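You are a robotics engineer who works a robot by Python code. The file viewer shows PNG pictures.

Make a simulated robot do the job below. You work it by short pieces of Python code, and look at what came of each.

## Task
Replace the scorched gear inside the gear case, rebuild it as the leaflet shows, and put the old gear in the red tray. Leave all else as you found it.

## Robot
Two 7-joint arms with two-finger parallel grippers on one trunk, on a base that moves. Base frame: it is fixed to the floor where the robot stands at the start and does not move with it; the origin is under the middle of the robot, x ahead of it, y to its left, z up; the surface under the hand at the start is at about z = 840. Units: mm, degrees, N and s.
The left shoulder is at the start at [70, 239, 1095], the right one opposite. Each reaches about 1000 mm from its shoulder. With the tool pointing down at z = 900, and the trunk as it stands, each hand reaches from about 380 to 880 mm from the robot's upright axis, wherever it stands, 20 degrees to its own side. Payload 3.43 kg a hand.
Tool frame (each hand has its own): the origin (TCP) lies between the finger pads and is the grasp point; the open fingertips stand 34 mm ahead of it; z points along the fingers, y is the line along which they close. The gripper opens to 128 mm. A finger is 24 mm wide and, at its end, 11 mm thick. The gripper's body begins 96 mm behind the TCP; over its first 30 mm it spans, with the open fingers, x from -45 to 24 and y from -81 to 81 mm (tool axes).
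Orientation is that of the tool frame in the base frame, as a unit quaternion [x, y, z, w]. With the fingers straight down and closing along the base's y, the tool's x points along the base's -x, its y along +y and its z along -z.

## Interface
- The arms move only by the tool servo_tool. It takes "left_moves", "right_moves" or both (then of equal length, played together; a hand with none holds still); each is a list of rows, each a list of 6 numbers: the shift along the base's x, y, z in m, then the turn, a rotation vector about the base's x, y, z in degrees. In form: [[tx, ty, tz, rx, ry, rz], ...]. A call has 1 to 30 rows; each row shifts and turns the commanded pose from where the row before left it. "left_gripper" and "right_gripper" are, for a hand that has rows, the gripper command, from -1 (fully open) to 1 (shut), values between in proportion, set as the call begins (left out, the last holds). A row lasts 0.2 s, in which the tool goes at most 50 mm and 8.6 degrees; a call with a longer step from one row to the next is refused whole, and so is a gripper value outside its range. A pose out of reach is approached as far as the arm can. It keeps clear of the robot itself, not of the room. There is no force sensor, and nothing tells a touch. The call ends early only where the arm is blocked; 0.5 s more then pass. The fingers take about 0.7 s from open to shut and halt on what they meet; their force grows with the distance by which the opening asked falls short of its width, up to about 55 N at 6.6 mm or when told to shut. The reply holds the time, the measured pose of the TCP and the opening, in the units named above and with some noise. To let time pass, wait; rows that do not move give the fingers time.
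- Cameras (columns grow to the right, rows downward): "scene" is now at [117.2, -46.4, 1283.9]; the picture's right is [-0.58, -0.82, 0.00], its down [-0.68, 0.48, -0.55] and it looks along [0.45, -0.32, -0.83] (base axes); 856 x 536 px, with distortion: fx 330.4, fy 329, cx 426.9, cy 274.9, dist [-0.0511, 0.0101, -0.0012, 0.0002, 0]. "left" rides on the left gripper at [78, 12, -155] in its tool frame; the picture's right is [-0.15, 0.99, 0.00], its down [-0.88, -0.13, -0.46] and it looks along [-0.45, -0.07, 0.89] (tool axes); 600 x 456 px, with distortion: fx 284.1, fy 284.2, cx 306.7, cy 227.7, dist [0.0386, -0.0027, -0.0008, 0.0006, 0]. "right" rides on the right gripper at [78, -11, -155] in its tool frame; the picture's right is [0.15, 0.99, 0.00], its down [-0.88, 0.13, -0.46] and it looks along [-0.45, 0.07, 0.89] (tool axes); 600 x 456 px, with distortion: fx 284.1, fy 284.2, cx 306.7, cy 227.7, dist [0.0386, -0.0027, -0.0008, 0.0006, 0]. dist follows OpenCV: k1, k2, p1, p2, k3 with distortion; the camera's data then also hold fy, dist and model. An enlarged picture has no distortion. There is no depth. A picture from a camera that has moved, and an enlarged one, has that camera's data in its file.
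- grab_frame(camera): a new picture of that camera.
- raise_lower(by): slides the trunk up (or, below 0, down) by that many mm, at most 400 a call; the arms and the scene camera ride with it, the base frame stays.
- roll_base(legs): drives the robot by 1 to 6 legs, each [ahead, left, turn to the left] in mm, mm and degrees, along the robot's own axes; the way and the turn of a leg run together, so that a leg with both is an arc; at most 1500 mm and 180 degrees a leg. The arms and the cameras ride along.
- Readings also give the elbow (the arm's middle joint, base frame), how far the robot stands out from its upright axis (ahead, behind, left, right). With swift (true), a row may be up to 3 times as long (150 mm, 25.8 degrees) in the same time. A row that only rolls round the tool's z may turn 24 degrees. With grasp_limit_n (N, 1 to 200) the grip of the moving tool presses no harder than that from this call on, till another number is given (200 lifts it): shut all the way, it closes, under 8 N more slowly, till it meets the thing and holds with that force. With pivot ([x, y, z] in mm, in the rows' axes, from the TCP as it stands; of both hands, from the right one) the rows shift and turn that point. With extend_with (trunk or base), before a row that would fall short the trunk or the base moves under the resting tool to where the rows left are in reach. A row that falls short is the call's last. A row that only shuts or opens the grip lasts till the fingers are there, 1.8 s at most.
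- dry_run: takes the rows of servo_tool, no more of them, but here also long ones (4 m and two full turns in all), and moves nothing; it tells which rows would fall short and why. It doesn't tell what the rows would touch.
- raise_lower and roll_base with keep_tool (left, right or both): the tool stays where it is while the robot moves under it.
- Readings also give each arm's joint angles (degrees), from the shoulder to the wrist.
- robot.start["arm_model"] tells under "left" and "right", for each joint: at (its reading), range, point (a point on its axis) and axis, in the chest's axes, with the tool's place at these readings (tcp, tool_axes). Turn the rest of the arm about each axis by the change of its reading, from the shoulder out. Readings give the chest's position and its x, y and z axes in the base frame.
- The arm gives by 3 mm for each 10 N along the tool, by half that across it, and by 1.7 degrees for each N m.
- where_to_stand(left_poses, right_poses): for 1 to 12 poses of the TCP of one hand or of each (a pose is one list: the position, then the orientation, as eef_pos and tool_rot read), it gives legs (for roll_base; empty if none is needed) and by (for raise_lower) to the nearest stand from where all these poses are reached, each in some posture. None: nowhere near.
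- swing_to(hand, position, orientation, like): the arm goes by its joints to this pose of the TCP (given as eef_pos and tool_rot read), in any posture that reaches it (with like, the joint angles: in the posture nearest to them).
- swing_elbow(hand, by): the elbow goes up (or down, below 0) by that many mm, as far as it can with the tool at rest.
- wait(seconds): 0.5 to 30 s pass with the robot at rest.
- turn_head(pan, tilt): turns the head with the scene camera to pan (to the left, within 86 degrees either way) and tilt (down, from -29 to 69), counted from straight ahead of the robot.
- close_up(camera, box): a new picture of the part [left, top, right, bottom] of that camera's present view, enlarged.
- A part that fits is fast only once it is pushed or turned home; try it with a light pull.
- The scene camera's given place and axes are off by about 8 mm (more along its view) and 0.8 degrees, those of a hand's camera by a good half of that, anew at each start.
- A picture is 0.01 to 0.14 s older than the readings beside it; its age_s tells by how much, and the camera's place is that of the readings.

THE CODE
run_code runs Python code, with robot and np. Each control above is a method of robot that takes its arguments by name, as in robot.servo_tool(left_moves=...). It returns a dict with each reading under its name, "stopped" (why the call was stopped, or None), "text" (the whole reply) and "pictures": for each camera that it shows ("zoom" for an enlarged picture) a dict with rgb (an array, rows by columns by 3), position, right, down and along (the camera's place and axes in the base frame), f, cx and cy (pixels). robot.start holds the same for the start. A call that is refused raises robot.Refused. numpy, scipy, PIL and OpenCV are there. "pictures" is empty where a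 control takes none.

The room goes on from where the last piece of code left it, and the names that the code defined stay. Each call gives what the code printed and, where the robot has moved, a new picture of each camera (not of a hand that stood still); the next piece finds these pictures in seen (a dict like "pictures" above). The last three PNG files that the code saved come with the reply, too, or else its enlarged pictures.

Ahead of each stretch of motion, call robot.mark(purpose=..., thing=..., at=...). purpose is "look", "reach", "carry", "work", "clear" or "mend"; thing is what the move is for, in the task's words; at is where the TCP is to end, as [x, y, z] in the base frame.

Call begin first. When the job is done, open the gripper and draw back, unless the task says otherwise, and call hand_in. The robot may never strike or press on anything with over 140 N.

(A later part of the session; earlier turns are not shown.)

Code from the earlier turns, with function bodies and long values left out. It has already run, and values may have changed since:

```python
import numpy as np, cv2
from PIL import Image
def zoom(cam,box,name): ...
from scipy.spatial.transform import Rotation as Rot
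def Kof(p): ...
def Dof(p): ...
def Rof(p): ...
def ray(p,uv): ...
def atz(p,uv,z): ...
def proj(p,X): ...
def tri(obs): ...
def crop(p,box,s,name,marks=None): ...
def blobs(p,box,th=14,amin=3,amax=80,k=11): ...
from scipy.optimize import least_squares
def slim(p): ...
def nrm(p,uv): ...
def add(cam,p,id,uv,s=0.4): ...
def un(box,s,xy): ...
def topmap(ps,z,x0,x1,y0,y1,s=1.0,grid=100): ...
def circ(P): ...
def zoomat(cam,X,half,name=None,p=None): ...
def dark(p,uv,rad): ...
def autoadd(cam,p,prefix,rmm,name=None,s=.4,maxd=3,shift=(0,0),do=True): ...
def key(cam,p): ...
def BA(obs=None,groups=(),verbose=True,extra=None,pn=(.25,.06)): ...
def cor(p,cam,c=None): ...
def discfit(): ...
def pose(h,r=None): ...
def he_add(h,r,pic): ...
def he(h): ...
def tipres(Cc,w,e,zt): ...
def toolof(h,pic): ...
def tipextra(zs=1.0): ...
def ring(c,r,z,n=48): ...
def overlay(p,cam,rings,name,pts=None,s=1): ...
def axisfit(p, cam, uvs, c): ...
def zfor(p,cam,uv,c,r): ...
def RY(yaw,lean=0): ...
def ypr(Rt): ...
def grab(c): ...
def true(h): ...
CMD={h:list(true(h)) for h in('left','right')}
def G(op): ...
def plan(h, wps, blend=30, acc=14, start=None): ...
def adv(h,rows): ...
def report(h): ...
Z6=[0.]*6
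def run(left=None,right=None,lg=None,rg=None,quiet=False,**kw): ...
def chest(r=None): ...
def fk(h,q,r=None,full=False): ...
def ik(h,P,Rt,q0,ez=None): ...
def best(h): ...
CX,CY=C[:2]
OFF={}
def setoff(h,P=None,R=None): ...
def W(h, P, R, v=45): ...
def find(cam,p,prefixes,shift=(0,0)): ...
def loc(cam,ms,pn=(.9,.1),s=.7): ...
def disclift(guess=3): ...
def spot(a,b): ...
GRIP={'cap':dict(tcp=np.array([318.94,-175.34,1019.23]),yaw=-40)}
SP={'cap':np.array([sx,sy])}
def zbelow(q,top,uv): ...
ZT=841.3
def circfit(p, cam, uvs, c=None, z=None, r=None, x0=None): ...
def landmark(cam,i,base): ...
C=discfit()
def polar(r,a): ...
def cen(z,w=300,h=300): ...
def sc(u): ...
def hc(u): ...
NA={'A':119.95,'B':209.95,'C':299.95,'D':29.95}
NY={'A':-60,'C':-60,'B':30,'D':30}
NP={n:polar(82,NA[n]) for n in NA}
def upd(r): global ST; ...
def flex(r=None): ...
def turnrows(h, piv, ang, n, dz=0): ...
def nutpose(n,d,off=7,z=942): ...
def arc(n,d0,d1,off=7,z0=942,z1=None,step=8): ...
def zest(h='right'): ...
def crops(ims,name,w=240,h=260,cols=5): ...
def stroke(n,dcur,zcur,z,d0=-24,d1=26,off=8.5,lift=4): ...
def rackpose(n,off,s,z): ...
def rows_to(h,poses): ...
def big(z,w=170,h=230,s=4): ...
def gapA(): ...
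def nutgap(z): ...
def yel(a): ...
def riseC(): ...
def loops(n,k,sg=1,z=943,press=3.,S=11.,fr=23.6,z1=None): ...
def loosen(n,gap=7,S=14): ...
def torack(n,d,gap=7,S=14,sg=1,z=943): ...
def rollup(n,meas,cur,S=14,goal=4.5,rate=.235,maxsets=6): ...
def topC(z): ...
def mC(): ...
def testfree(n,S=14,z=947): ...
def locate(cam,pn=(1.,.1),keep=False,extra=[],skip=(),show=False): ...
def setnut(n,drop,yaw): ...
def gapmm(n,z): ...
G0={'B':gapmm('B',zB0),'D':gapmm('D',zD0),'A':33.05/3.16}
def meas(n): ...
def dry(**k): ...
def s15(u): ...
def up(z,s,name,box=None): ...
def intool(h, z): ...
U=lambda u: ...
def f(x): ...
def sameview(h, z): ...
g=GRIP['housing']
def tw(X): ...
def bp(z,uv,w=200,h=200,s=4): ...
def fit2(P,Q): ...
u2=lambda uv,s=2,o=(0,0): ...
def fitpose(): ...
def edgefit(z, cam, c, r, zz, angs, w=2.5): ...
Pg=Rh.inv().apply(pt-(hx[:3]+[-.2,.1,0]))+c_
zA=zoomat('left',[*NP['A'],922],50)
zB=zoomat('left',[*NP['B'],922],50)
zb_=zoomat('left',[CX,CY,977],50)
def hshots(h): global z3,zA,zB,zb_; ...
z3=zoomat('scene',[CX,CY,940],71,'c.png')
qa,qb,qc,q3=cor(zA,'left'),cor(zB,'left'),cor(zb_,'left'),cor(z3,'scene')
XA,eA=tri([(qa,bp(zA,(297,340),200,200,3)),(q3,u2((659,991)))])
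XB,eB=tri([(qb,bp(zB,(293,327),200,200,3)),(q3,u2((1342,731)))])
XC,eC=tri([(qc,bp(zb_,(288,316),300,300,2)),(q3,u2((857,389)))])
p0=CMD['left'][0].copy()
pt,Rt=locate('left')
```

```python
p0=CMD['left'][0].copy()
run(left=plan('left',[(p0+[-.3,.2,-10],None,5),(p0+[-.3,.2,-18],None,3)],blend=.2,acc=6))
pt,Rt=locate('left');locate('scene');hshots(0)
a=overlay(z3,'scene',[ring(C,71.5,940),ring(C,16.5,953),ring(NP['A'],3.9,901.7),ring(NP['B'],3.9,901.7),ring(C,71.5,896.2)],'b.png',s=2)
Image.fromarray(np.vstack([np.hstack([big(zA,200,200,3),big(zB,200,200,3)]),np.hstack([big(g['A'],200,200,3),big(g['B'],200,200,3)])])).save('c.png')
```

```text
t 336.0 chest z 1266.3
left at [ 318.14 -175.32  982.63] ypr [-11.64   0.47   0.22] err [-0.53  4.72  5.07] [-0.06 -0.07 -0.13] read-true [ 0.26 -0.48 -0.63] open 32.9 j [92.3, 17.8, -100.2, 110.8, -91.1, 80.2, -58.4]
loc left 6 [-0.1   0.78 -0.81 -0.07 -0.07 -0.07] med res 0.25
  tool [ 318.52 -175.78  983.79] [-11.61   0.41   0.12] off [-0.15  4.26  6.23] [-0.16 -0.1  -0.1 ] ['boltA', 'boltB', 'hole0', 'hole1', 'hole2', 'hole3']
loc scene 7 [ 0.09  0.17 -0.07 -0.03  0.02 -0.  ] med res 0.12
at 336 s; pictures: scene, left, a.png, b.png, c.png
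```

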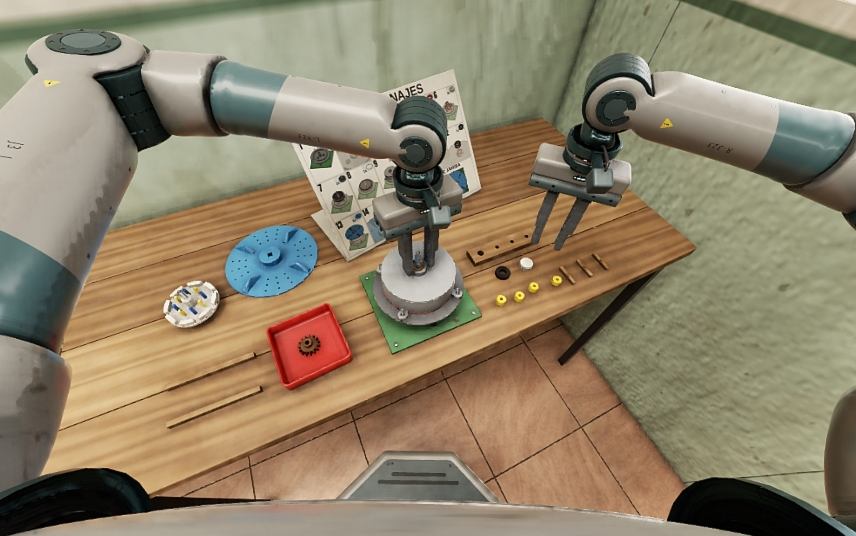

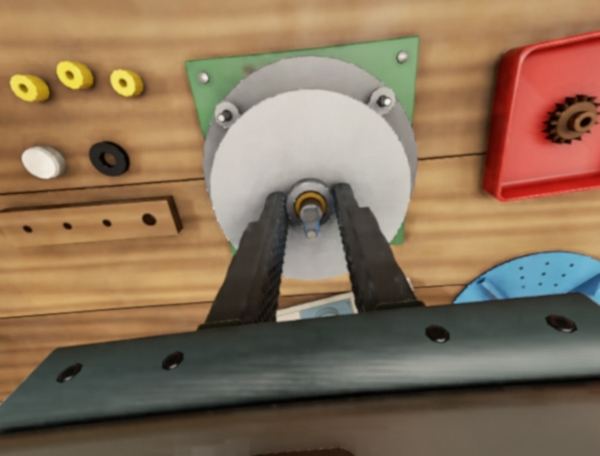

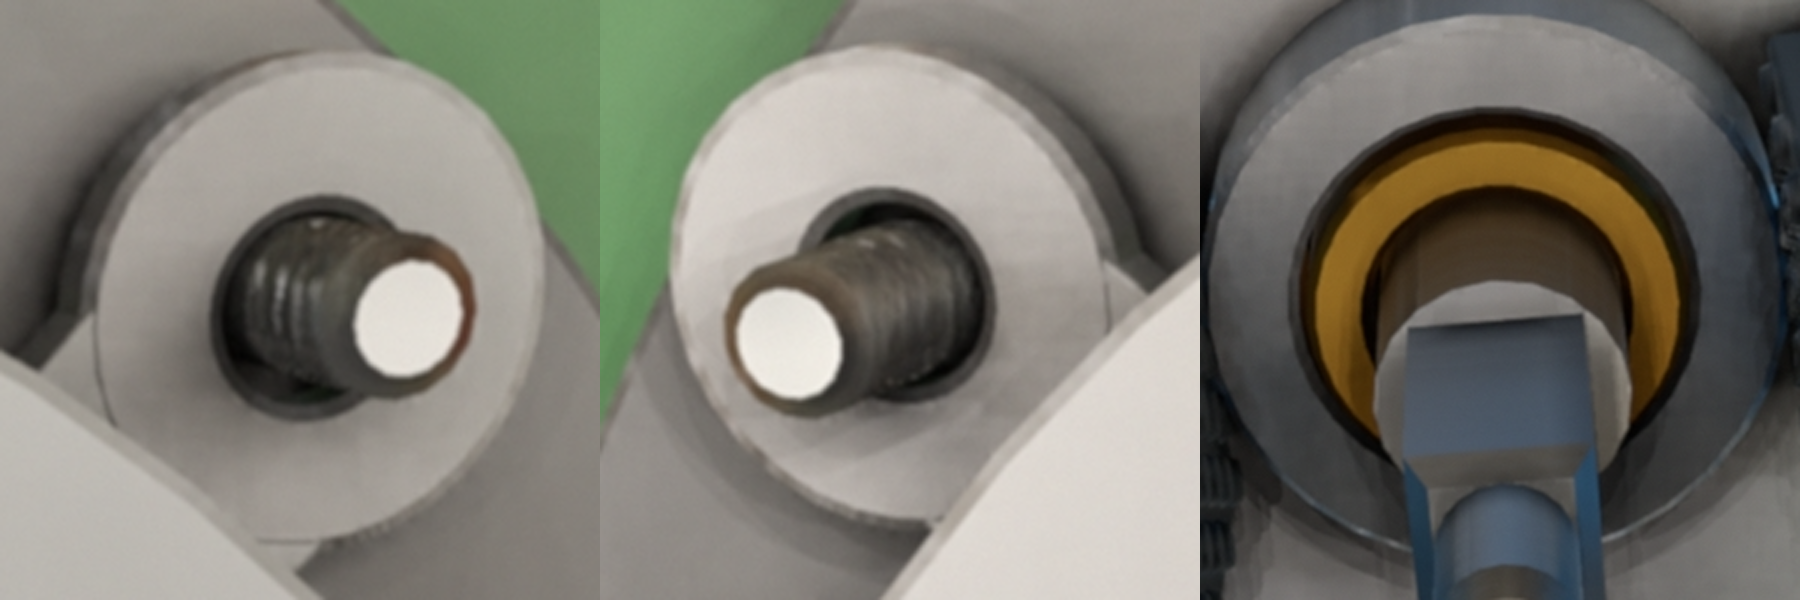

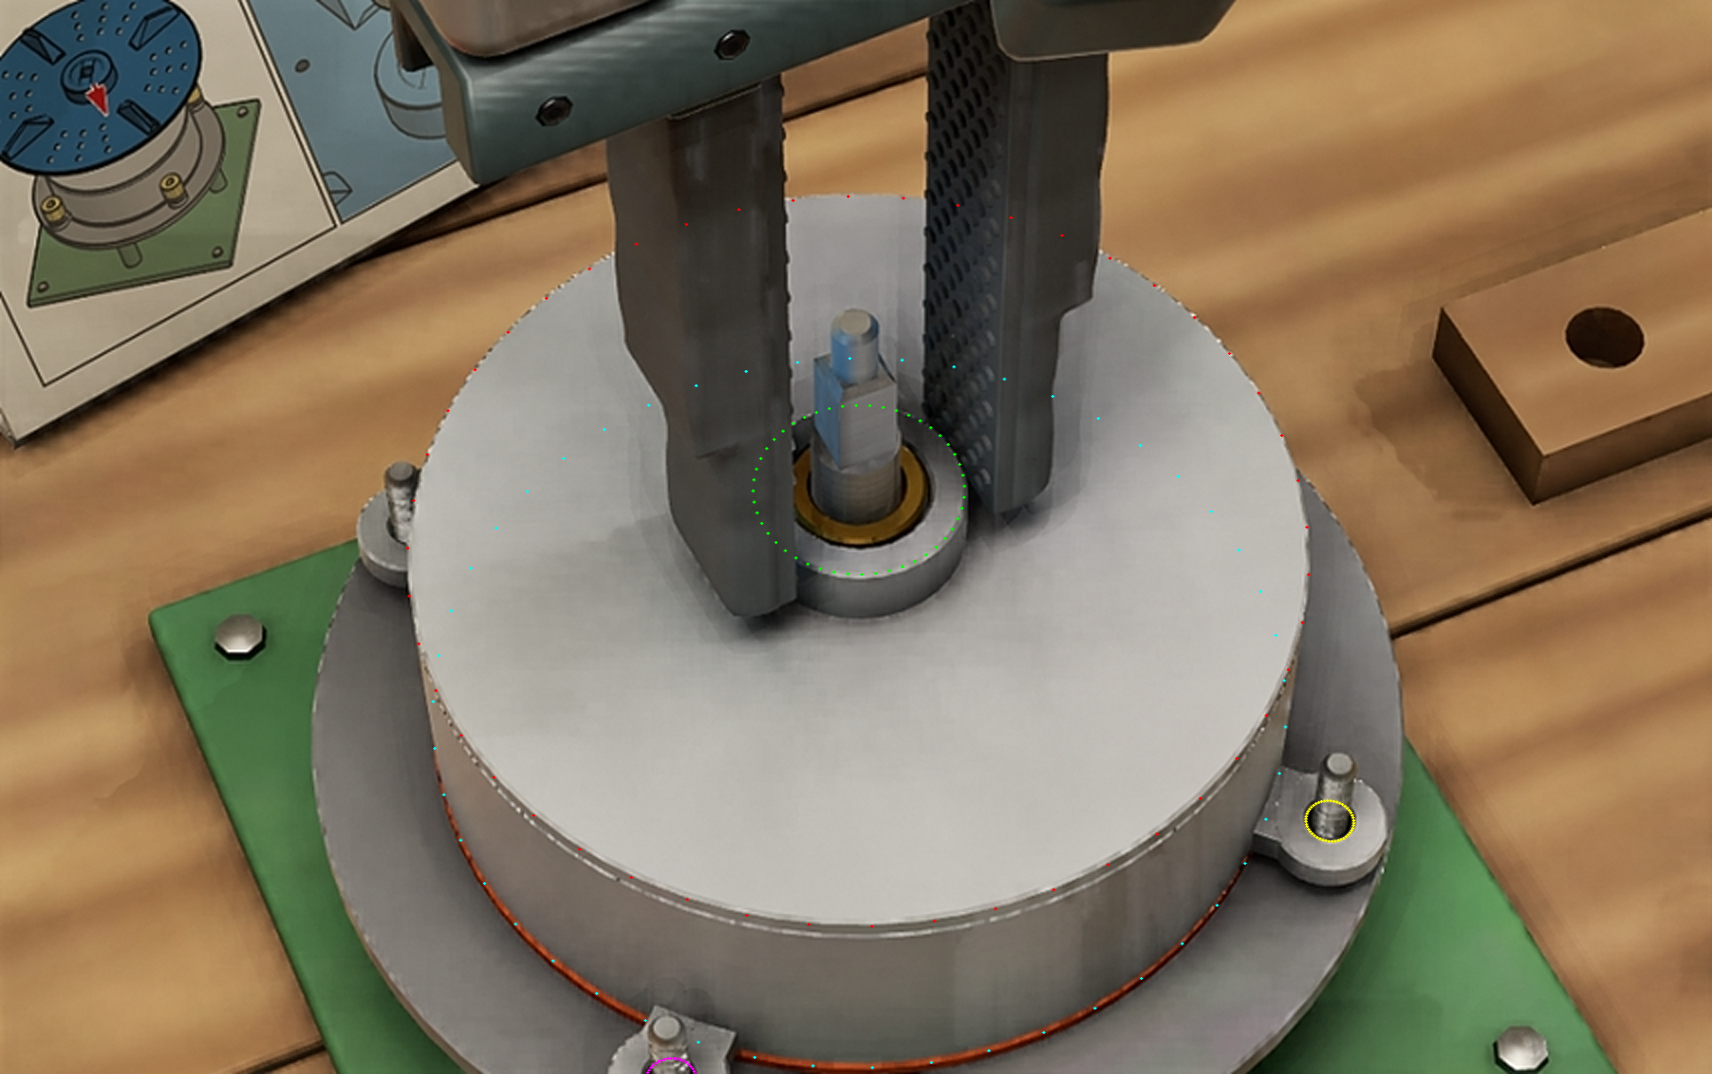

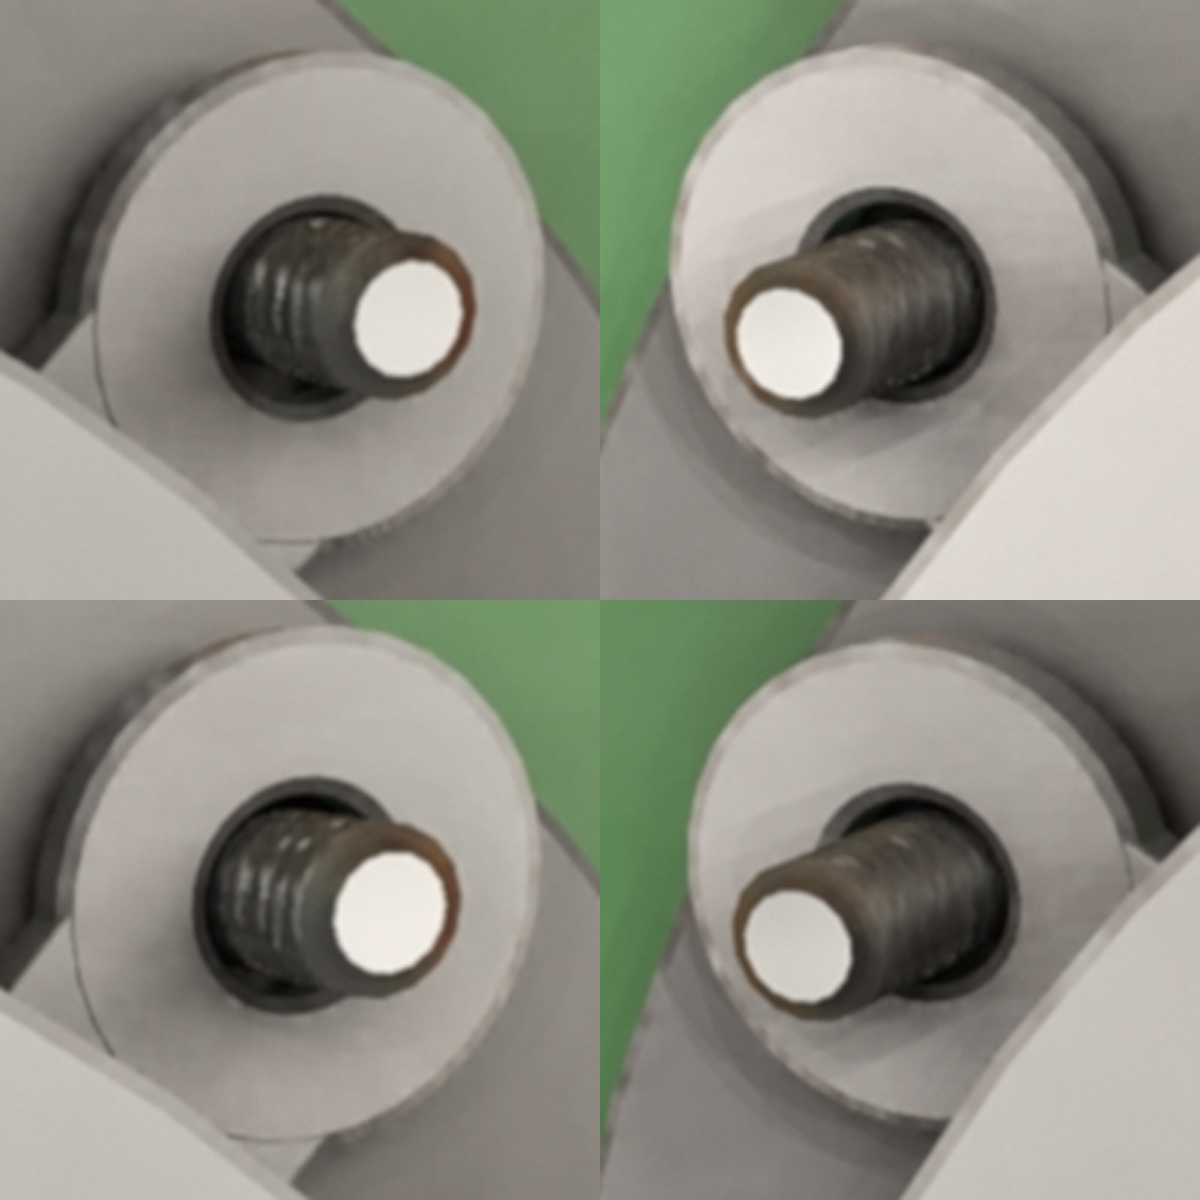

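```python
locate('right',show=True);setoff('right')
def nutguess(n):
    yaw=NY[n];a=np.radians(NA[n] if n in'AB' else NA[n]);return SP[n]
zr=zoomat('right',[175,-360,860],90,'a.png');zs=zoomat('scene',[175,-360,860],71,'b.png')
up(zr,2,'a.png');up(zs,2,'b.png')
for n in 'ACBD':
    g_=GRIP[n];print(n,g_['tcp'],ypr(g_['R']),g_['R'].inv().apply(np.array([*NP[n],g_['tcp'][2]])-g_['tcp']))
print(G0)
```

```text
[('boltB', [0.7, -0.3]), ('boltC', [0.7, -0.7]), ('hole0', [0.5, -0.6]), ('hole3', [0.7, -1.1])]
loc right 4 [-0.55  0.45 -0.47 -0.04 -0.03 -0.03] med res 0.3
  tool [ 188.86 -370.62 1028.66] [-60.2    0.08   0.21] off [ 0.86  0.88 -0.94] [ 0.07 -0.04 -0.2 ] ['boltB', 'boltC', 'hole0', 'hole3']
off right [ 0.86  0.88 -0.94] [ 0.07 -0.04 -0.2 ]
A [276.5  -99.54 952.09] [-60.27   0.06  -0.45] [-5.41 -1.03  0.  ]
C [ 362.62 -250.64  952.68] [-60.31   0.22  -0.23] [ 4.52 -0.24  0.02]
B [ 243.7  -220.09  951.03] [-150.07   -0.27   -0.3 ] [ 5.56 -0.68 -0.02]
D [ 395.75 -132.09  951.49] [-150.08   -0.16   -0.04] [-6.12 -0.33  0.02]
{'B': np.float64(10.030157663152535), 'D': np.float64(9.624104698073094), 'A': 10.45886075949367}
at 336 s; pictures: a.png, b.png
```

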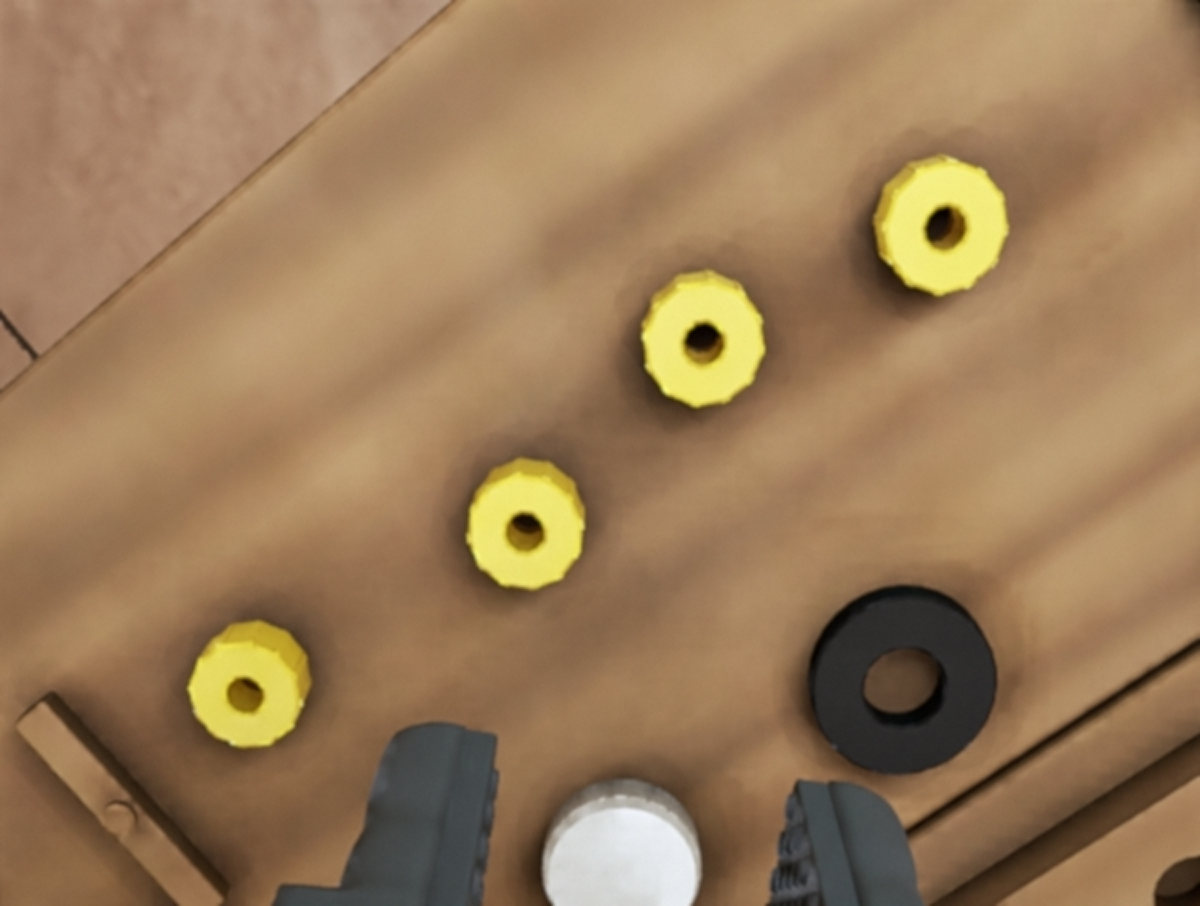

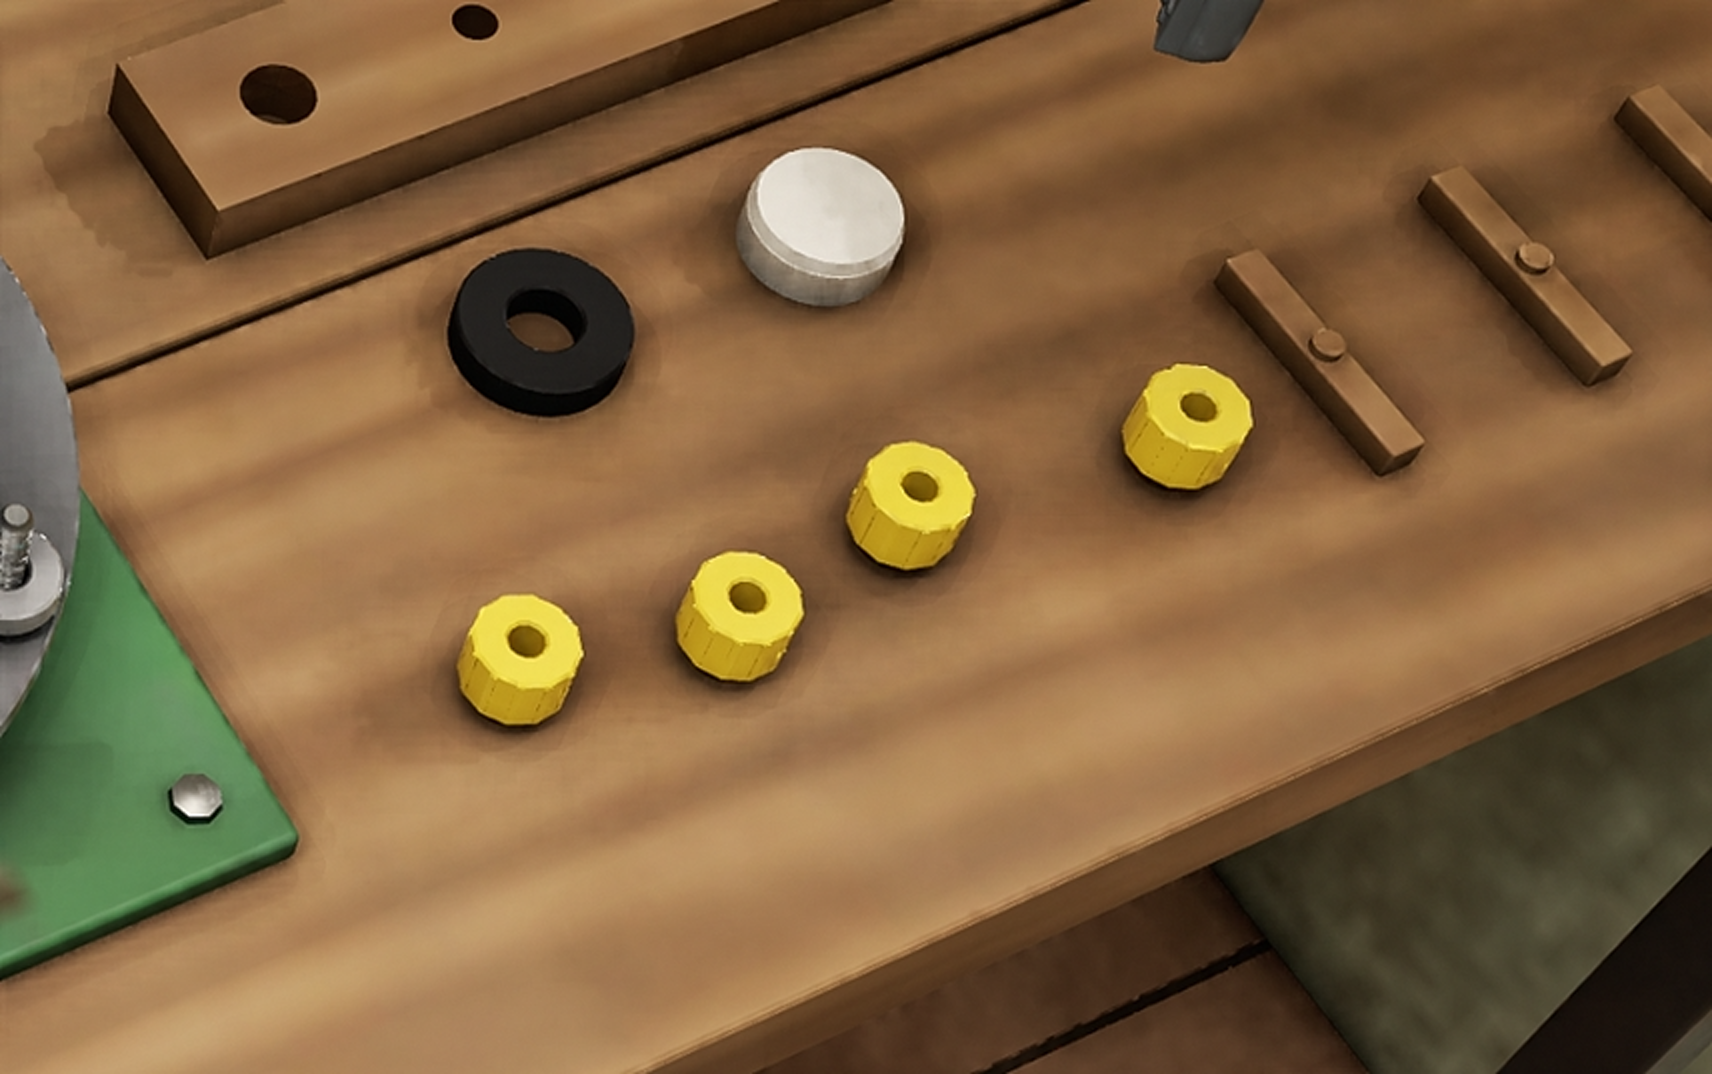

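```python
qr,qs=cor(zr,'right'),cor(zs,'scene');NB={}
for n,a,b in [('A',(945,227),(527,640)),('C',(703,343),(747,597)),('B',(524,532),(920,486)),('D',(244,695),(1199,407)),('seal',(902,686),(546,320))]:
    X,e=tri([(qr,u2(a)),(qs,u2(b))]);zt=ZT+(19.3 if n!='seal' else 9.3);NB[n]=atz(qr,u2(a),zt)[:2]
    print(n,X,np.round(e,2),NB[n],atz(qs,u2(b),zt)[:2],SP[n])
NB['cap']=atz(qs,u2((829,205)),ZT+12.5)[:2];print(NB['cap'])
Image.fromarray(np.vstack([np.hstack([GRIP[n]['img']['rgb'] for n in 'AC']),np.hstack([GRIP[n]['img']['rgb'] for n in 'BD'])])).save('a.png')
```

```text
A [ 196.41 -299.22  859.56] [0.03 0.03] [ 196.19 -299.25] [ 196.15 -298.59] [ 192.48 -295.38]
C [ 177.73 -336.51  859.13] [0.05 0.05] [ 177.51 -336.4 ] [ 177.41 -335.53] [ 180.73 -339.85]
B [ 173.44 -378.98  859.28] [0. 0.] [ 173.29 -378.69] [ 173.12 -378.  ] [ 168.98 -384.33]
D [ 152.02 -432.67  859.39] [0.08 0.08] [ 152.04 -432.18] [ 151.7  -431.69] [ 157.23 -428.8 ]
seal [ 245.22 -360.47  849.51] [0.13 0.13] [ 244.73 -360.31] [ 244.96 -359.73] [ 244.99 -358.9 ]
[ 227.84 -420.3 ]
at 336 s; pictures: a.png
```

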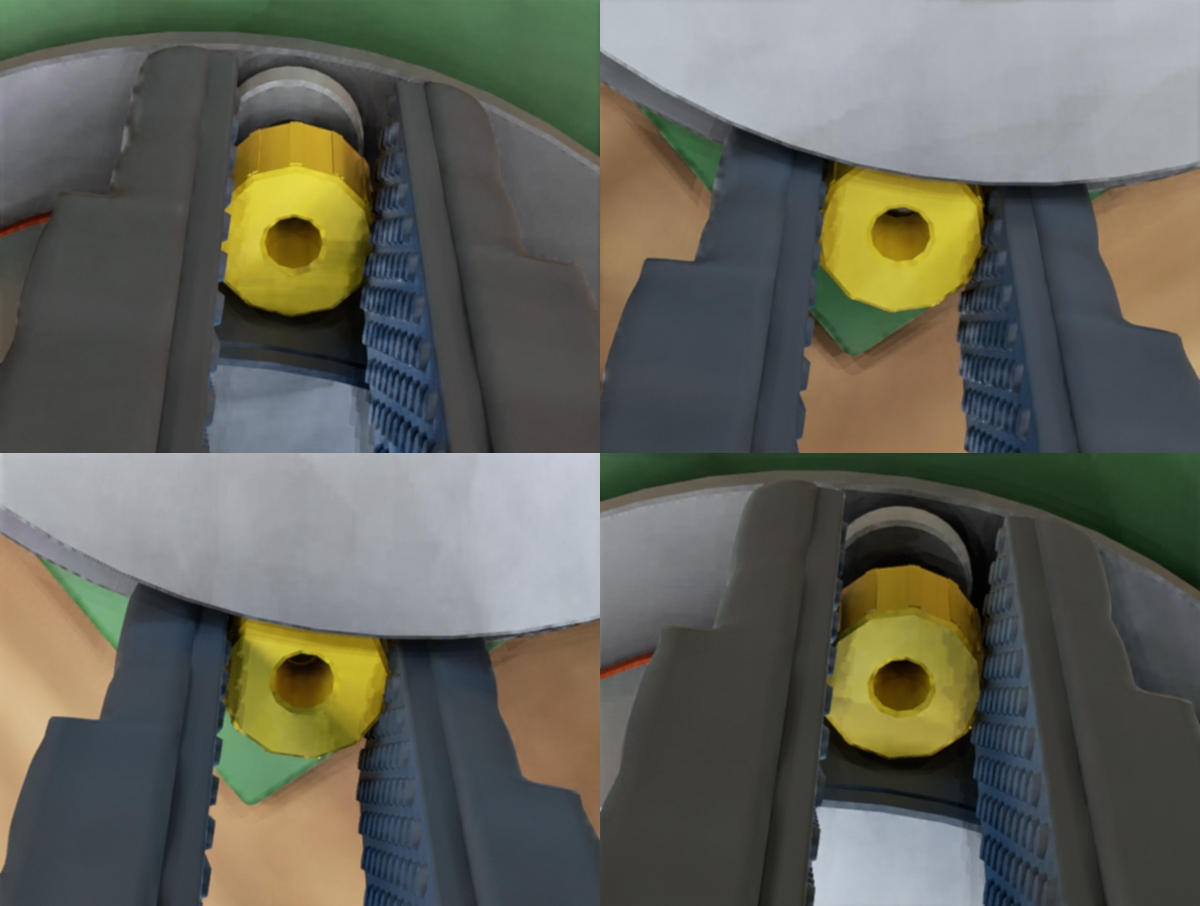

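```python
OFFN=6.5
def pickpose(n,z): 
    a=np.radians(NA[n]);return [*(NB[n]+OFFN*np.array([np.cos(a),np.sin(a)])),z],RY(NY[n])
p0=CMD['left'][0].copy()
robot.mark(purpose="clear",thing="gear case housing",at=[562,135,1050])
run(left=[[0,0,.002,0,0,0],[0,0,.0015,0,0,0]],lg=48,quiet=True)
OFF['left']=(np.array([-.3,3.6,.8]),Rot.from_rotvec([.05,.1,0],degrees=True))
ll=plan('left',[(p0+[0,0,75],None,30),W('left',[562,135,1050],RY(-15.05))],blend=22)
rr=plan('right',[W('right',*pickpose('A',935),30),W('right',*pickpose('A',903),15)],blend=20)
if dry(left=ll,right=rr):
    robot.mark(purpose="reach",thing="yellow nut",at=pickpose('A',882)[0]);run(left=ll,right=rr,rg=28)
    locate('right',show=True);z1=zoomat('right',[*NB['A'],860],50);overlay(z1,'right',[ring(NB['A'],9.45,860),ring(NB['A'],3.1,860)],'a.png',s=2)
    locate('scene');z2=zoomat('scene',[CX,CY,925],71);up(z2,2,'b.png')
```

```text
every row is in reach
t 340.8 chest z 1266.4
left at [ 562.05  135.21 1049.19] ypr [-15.25   0.25  -0.16] err [-0.25  3.81 -0.01] [-0.04  0.38 -0.2 ] read-true [ 1.35 -0.11 -0.09] open 47.8 j [99.9, 70.6, -98.9, 119.9, -86.9, 88.5, -105.8]
right at [ 193.61 -293.62  903.55] ypr [-59.8    0.23  -0.22] err [ 1.52  0.88 -0.4 ] [ 0.16  0.26 -0.01] read-true [-1.61 -0.68 -0.85] open 28.0 j [74.0, 40.5, -91.3, 121.4, -106.5, 86.5, -79.0]
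[('boltB', [-0.2, 0.6])]
loc right 1 [ 0.14 -0.5  -0.16  0.02  0.01 -0.  ] med res 0.08
  tool [ 193.38 -293.07  903.43] [-59.8    0.25  -0.22] off [ 1.29  1.43 -0.51] [ 0.18  0.27 -0.  ] ['boltB']
loc scene 3 [ 0.04  0.18 -0.03 -0.04  0.01 -0.  ] med res 0.15
at 341 s; pictures: scene, right, left, a.png, b.png
```

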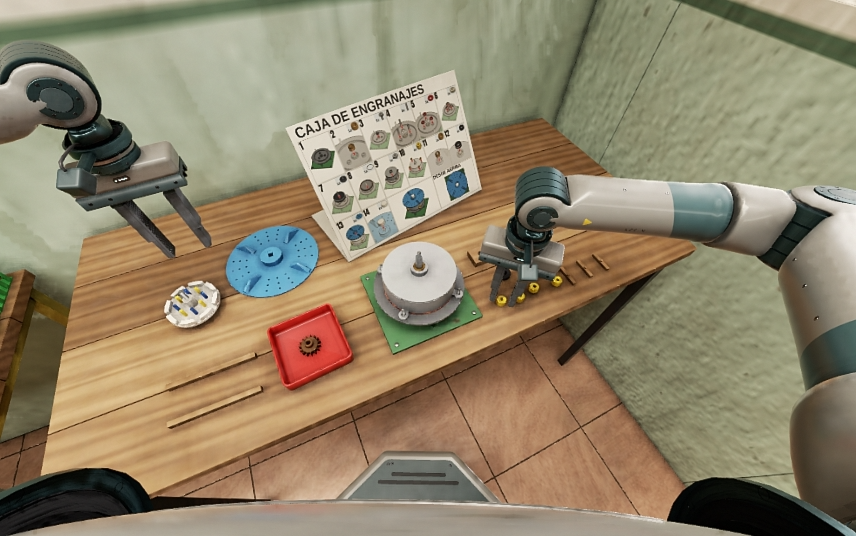

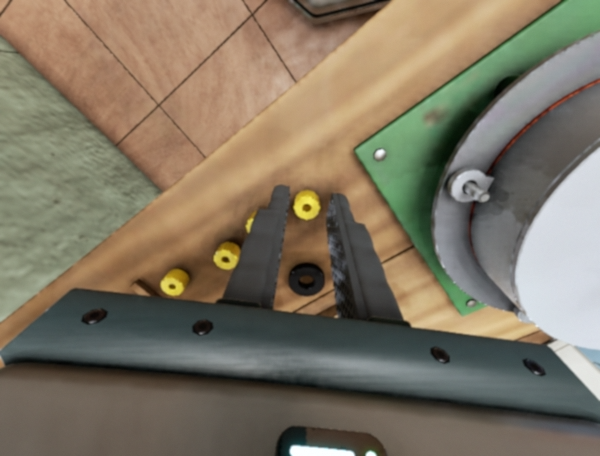

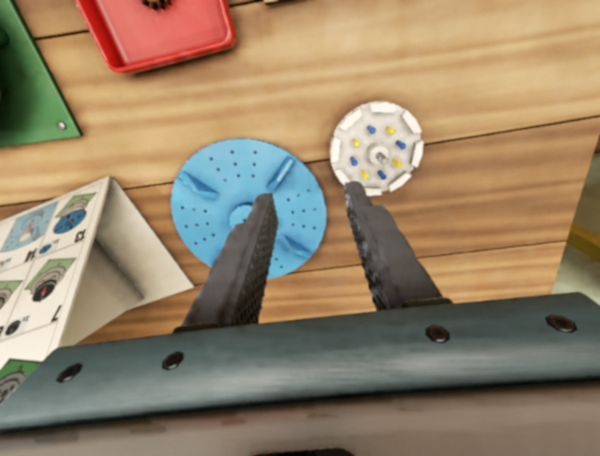

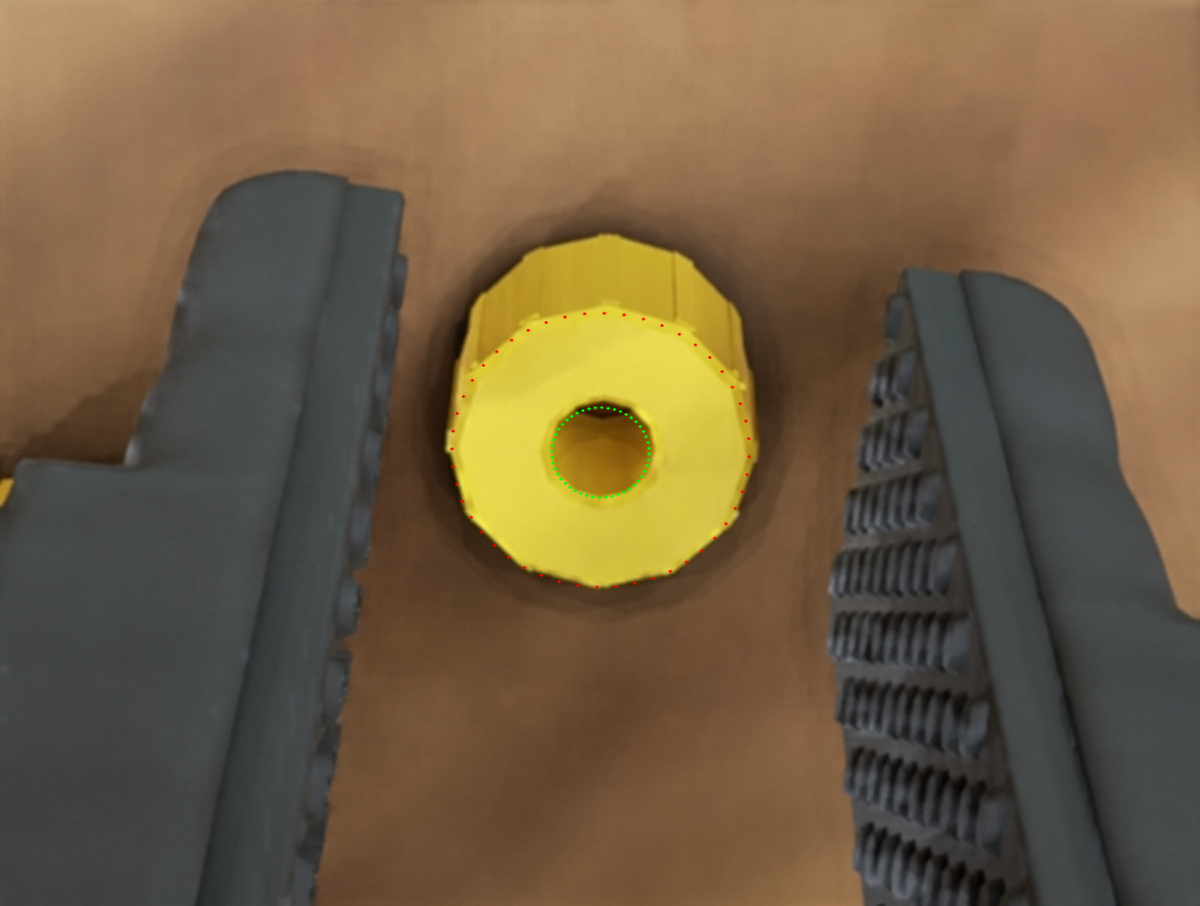

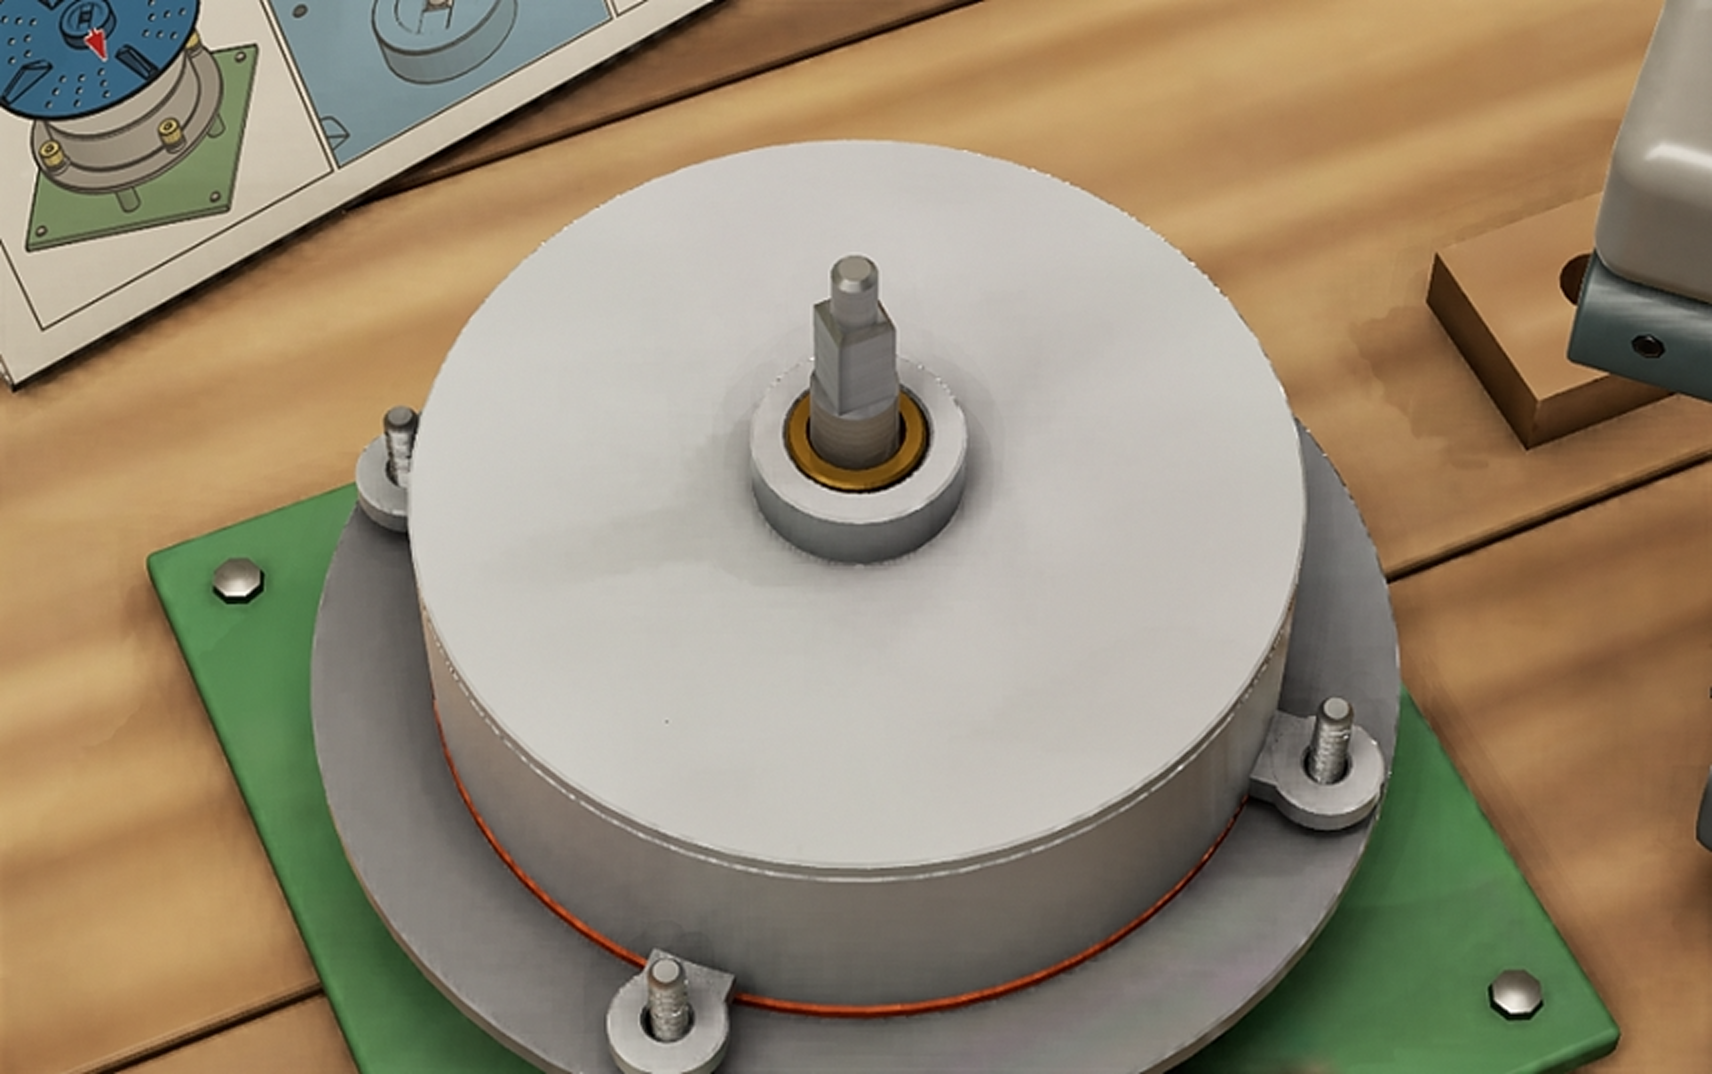

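```python
setoff('right')
NL=18.8
def nuthole(c,zt,name=None):
    z=zoomat('right',[*c,zt],50);c=np.array(c,float)
    for w in (1.8,.9):
        e=edgefit(z,'right',c,3.25,zt,np.arange(0,360,10),w);P=np.array([atz(cor(z,'right'),u,zt)[:2] for u in e])
        s=least_squares(lambda x:np.linalg.norm(P-x[:2],axis=1)-x[2],[*c,3.2],loss='cauchy',f_scale=.12);c=s.x[:2]
    print('hole',c.round(2),'r %.2f'%s.x[2],'res %.2f'%np.median(abs(s.fun)))
    a=overlay(z,'right',[ring(c,s.x[2],zt,24),ring(c,9.45,zt)],name,s=2);return c,a
def picknut(n,D0=12):
    global INH
    robot.mark(purpose="reach",thing="yellow nut",at=pickpose(n,881)[0])
    run(right=plan('right',[W('right',*pickpose(n,881),9)]),quiet=True)
    run(right=[Z6],rg=0)
    pt,Rt=best('right');c,a=nuthole(NB[n],ZT+NL);INH=Rt.inv().apply([*c,ZT+NL]-pt);print('in hand',INH);return a
a=picknut('A');Image.fromarray(a).save('a.png')
```

```text
off right [ 1.29  1.43 -0.51] [ 0.18  0.27 -0.  ]
t 342.7 chest z 1266.4
right at [ 193.06 -293.68  881.1 ] ypr [-59.73  -0.17  -0.21] err [ 1.4   1.38 -0.42] [-0.08  0.36  0.27] read-true [ 0.24  0.38 -0.5 ] open 16.8 j [72.0, 40.2, -92.4, 120.3, -109.4, 85.1, -79.4]
hole [ 195.86 -299.12] r 3.26 res 0.02
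in hand [-6.05 -0.25 21.01]
at 343 s; pictures: scene, right, a.png
```

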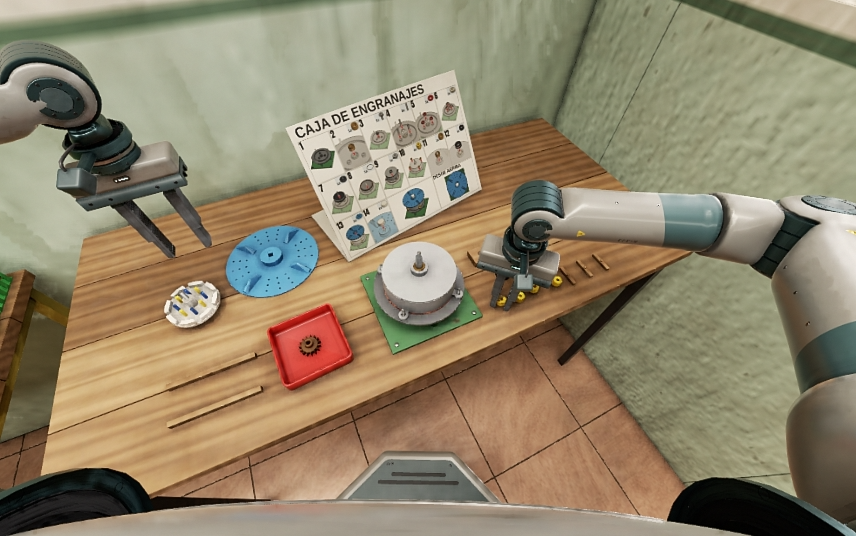

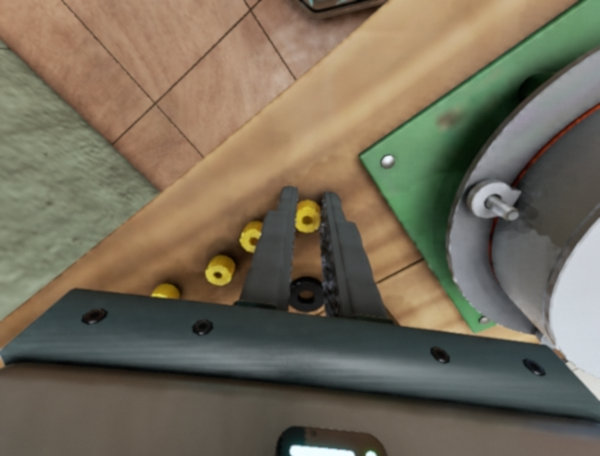

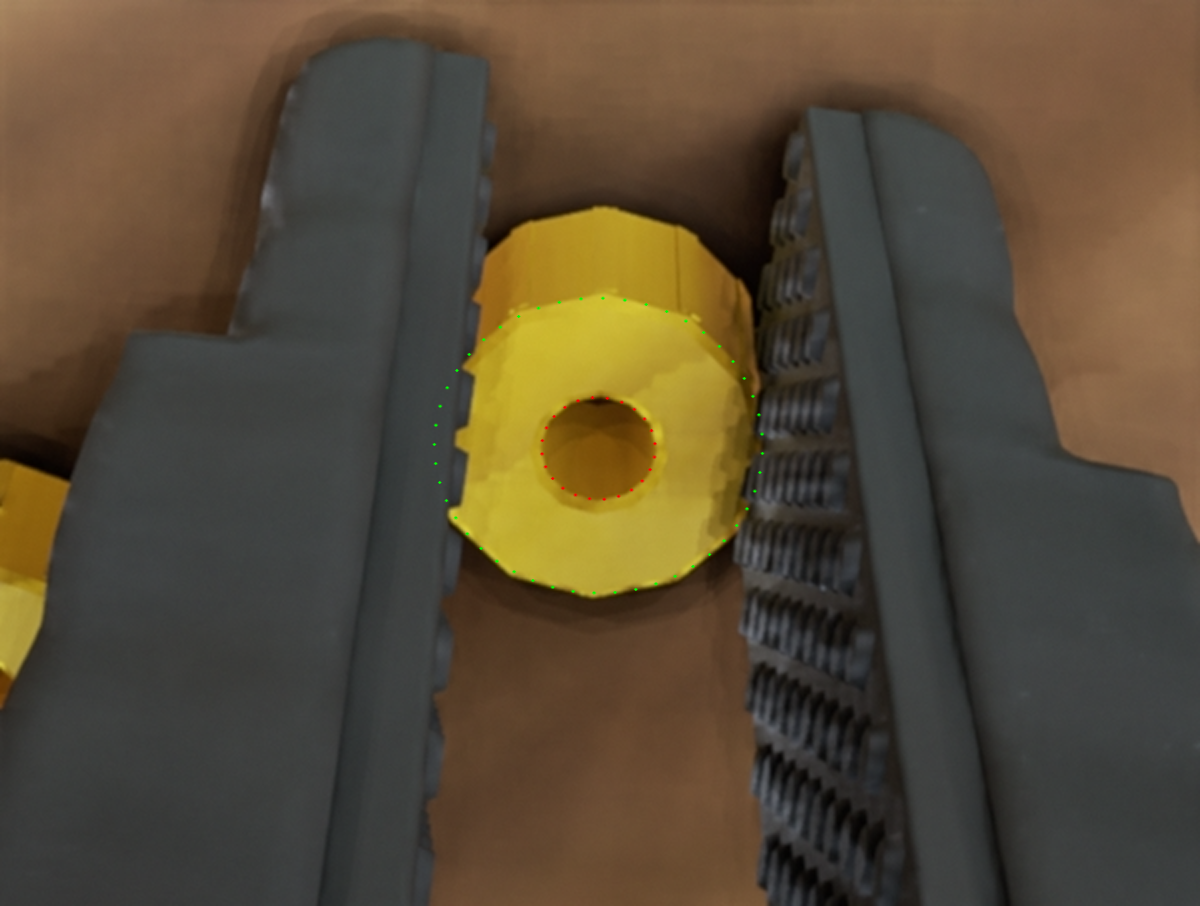

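```python
def onstud(n,d,zb,sh=(0,0)):
    R=RY(NY[n]+d);return np.array([*(NP[n]+sh),zb])-R.apply(INH+[0,0,NL]),R
def nutnow(name='a.png'):
    pt,Rt=locate('right');X=pt+Rt.apply(INH);c,a=nuthole(X[:2],X[2],name);i2=Rt.inv().apply([*c,X[2]]-pt)
    B_=pt+Rt.apply(i2+[0,0,NL]);print('in hand',i2,'bottom',B_);return B_,a
def carrynut(n,via,D0=12):
    p0=CMD['right'][0].copy();P,R=onstud(n,D0,922.5)
    OFF['right']=(np.array([1.4,1.2,0.]),Rot.from_rotvec([.05,.15,0],degrees=True))
    wp=[(p0+[0,0,8],None,9)]+via+[W('right',P+[0,0,42],R),W('right',P,R,16)]
    rr=plan('right',wp,blend=[2]+[40]*len(via)+[20])
    if not dry(right=rr): return
    robot.mark(purpose="carry",thing="yellow nut",at=onstud(n,D0,905.3)[0]);run(right=rr)
    B_,a=nutnow();print('off stud',B_[:2]-NP[n]);locate('scene');z=zoomat('scene',[*NP[n],921],35);up(z,3,'b.png',[228,118,628,418]);return B_
p0=CMD['right'][0].copy()
B_=carrynut('A',[(p0+[4,12,118],None)])
```

```text
every row is in reach
t 345.8 chest z 1267.9
right at [275.06 -98.95 962.76] ypr [-47.9   -0.07  -0.17] err [2.03 2.32 0.44] [-0.12  0.24  0.1 ] read-true [-1.16 -0.25 -2.06] open 16.8 j [79.3, 12.0, -90.3, 119.7, -100.6, 93.1, -65.1]
loc right 3 [ 0.09 -0.3   0.64  0.01  0.03 -0.01] med res 0.05
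  tool [275.15 -98.82 962.04] [-47.88  -0.05  -0.16] off [ 2.12  2.45 -0.28] [-0.1   0.23  0.12] ['boltA', 'boltB', 'boltD']
hole [ 278.99 -103.52] r 3.26 res 0.01
in hand [-6.04 -0.24 21.01] bottom [ 278.97 -103.57  922.23]
off stud [0.67 1.17]
loc scene 6 [ 0.07  0.17 -0.07 -0.03  0.02  0.  ] med res 0.16
at 346 s; pictures: scene, right, a.png, b.png
```

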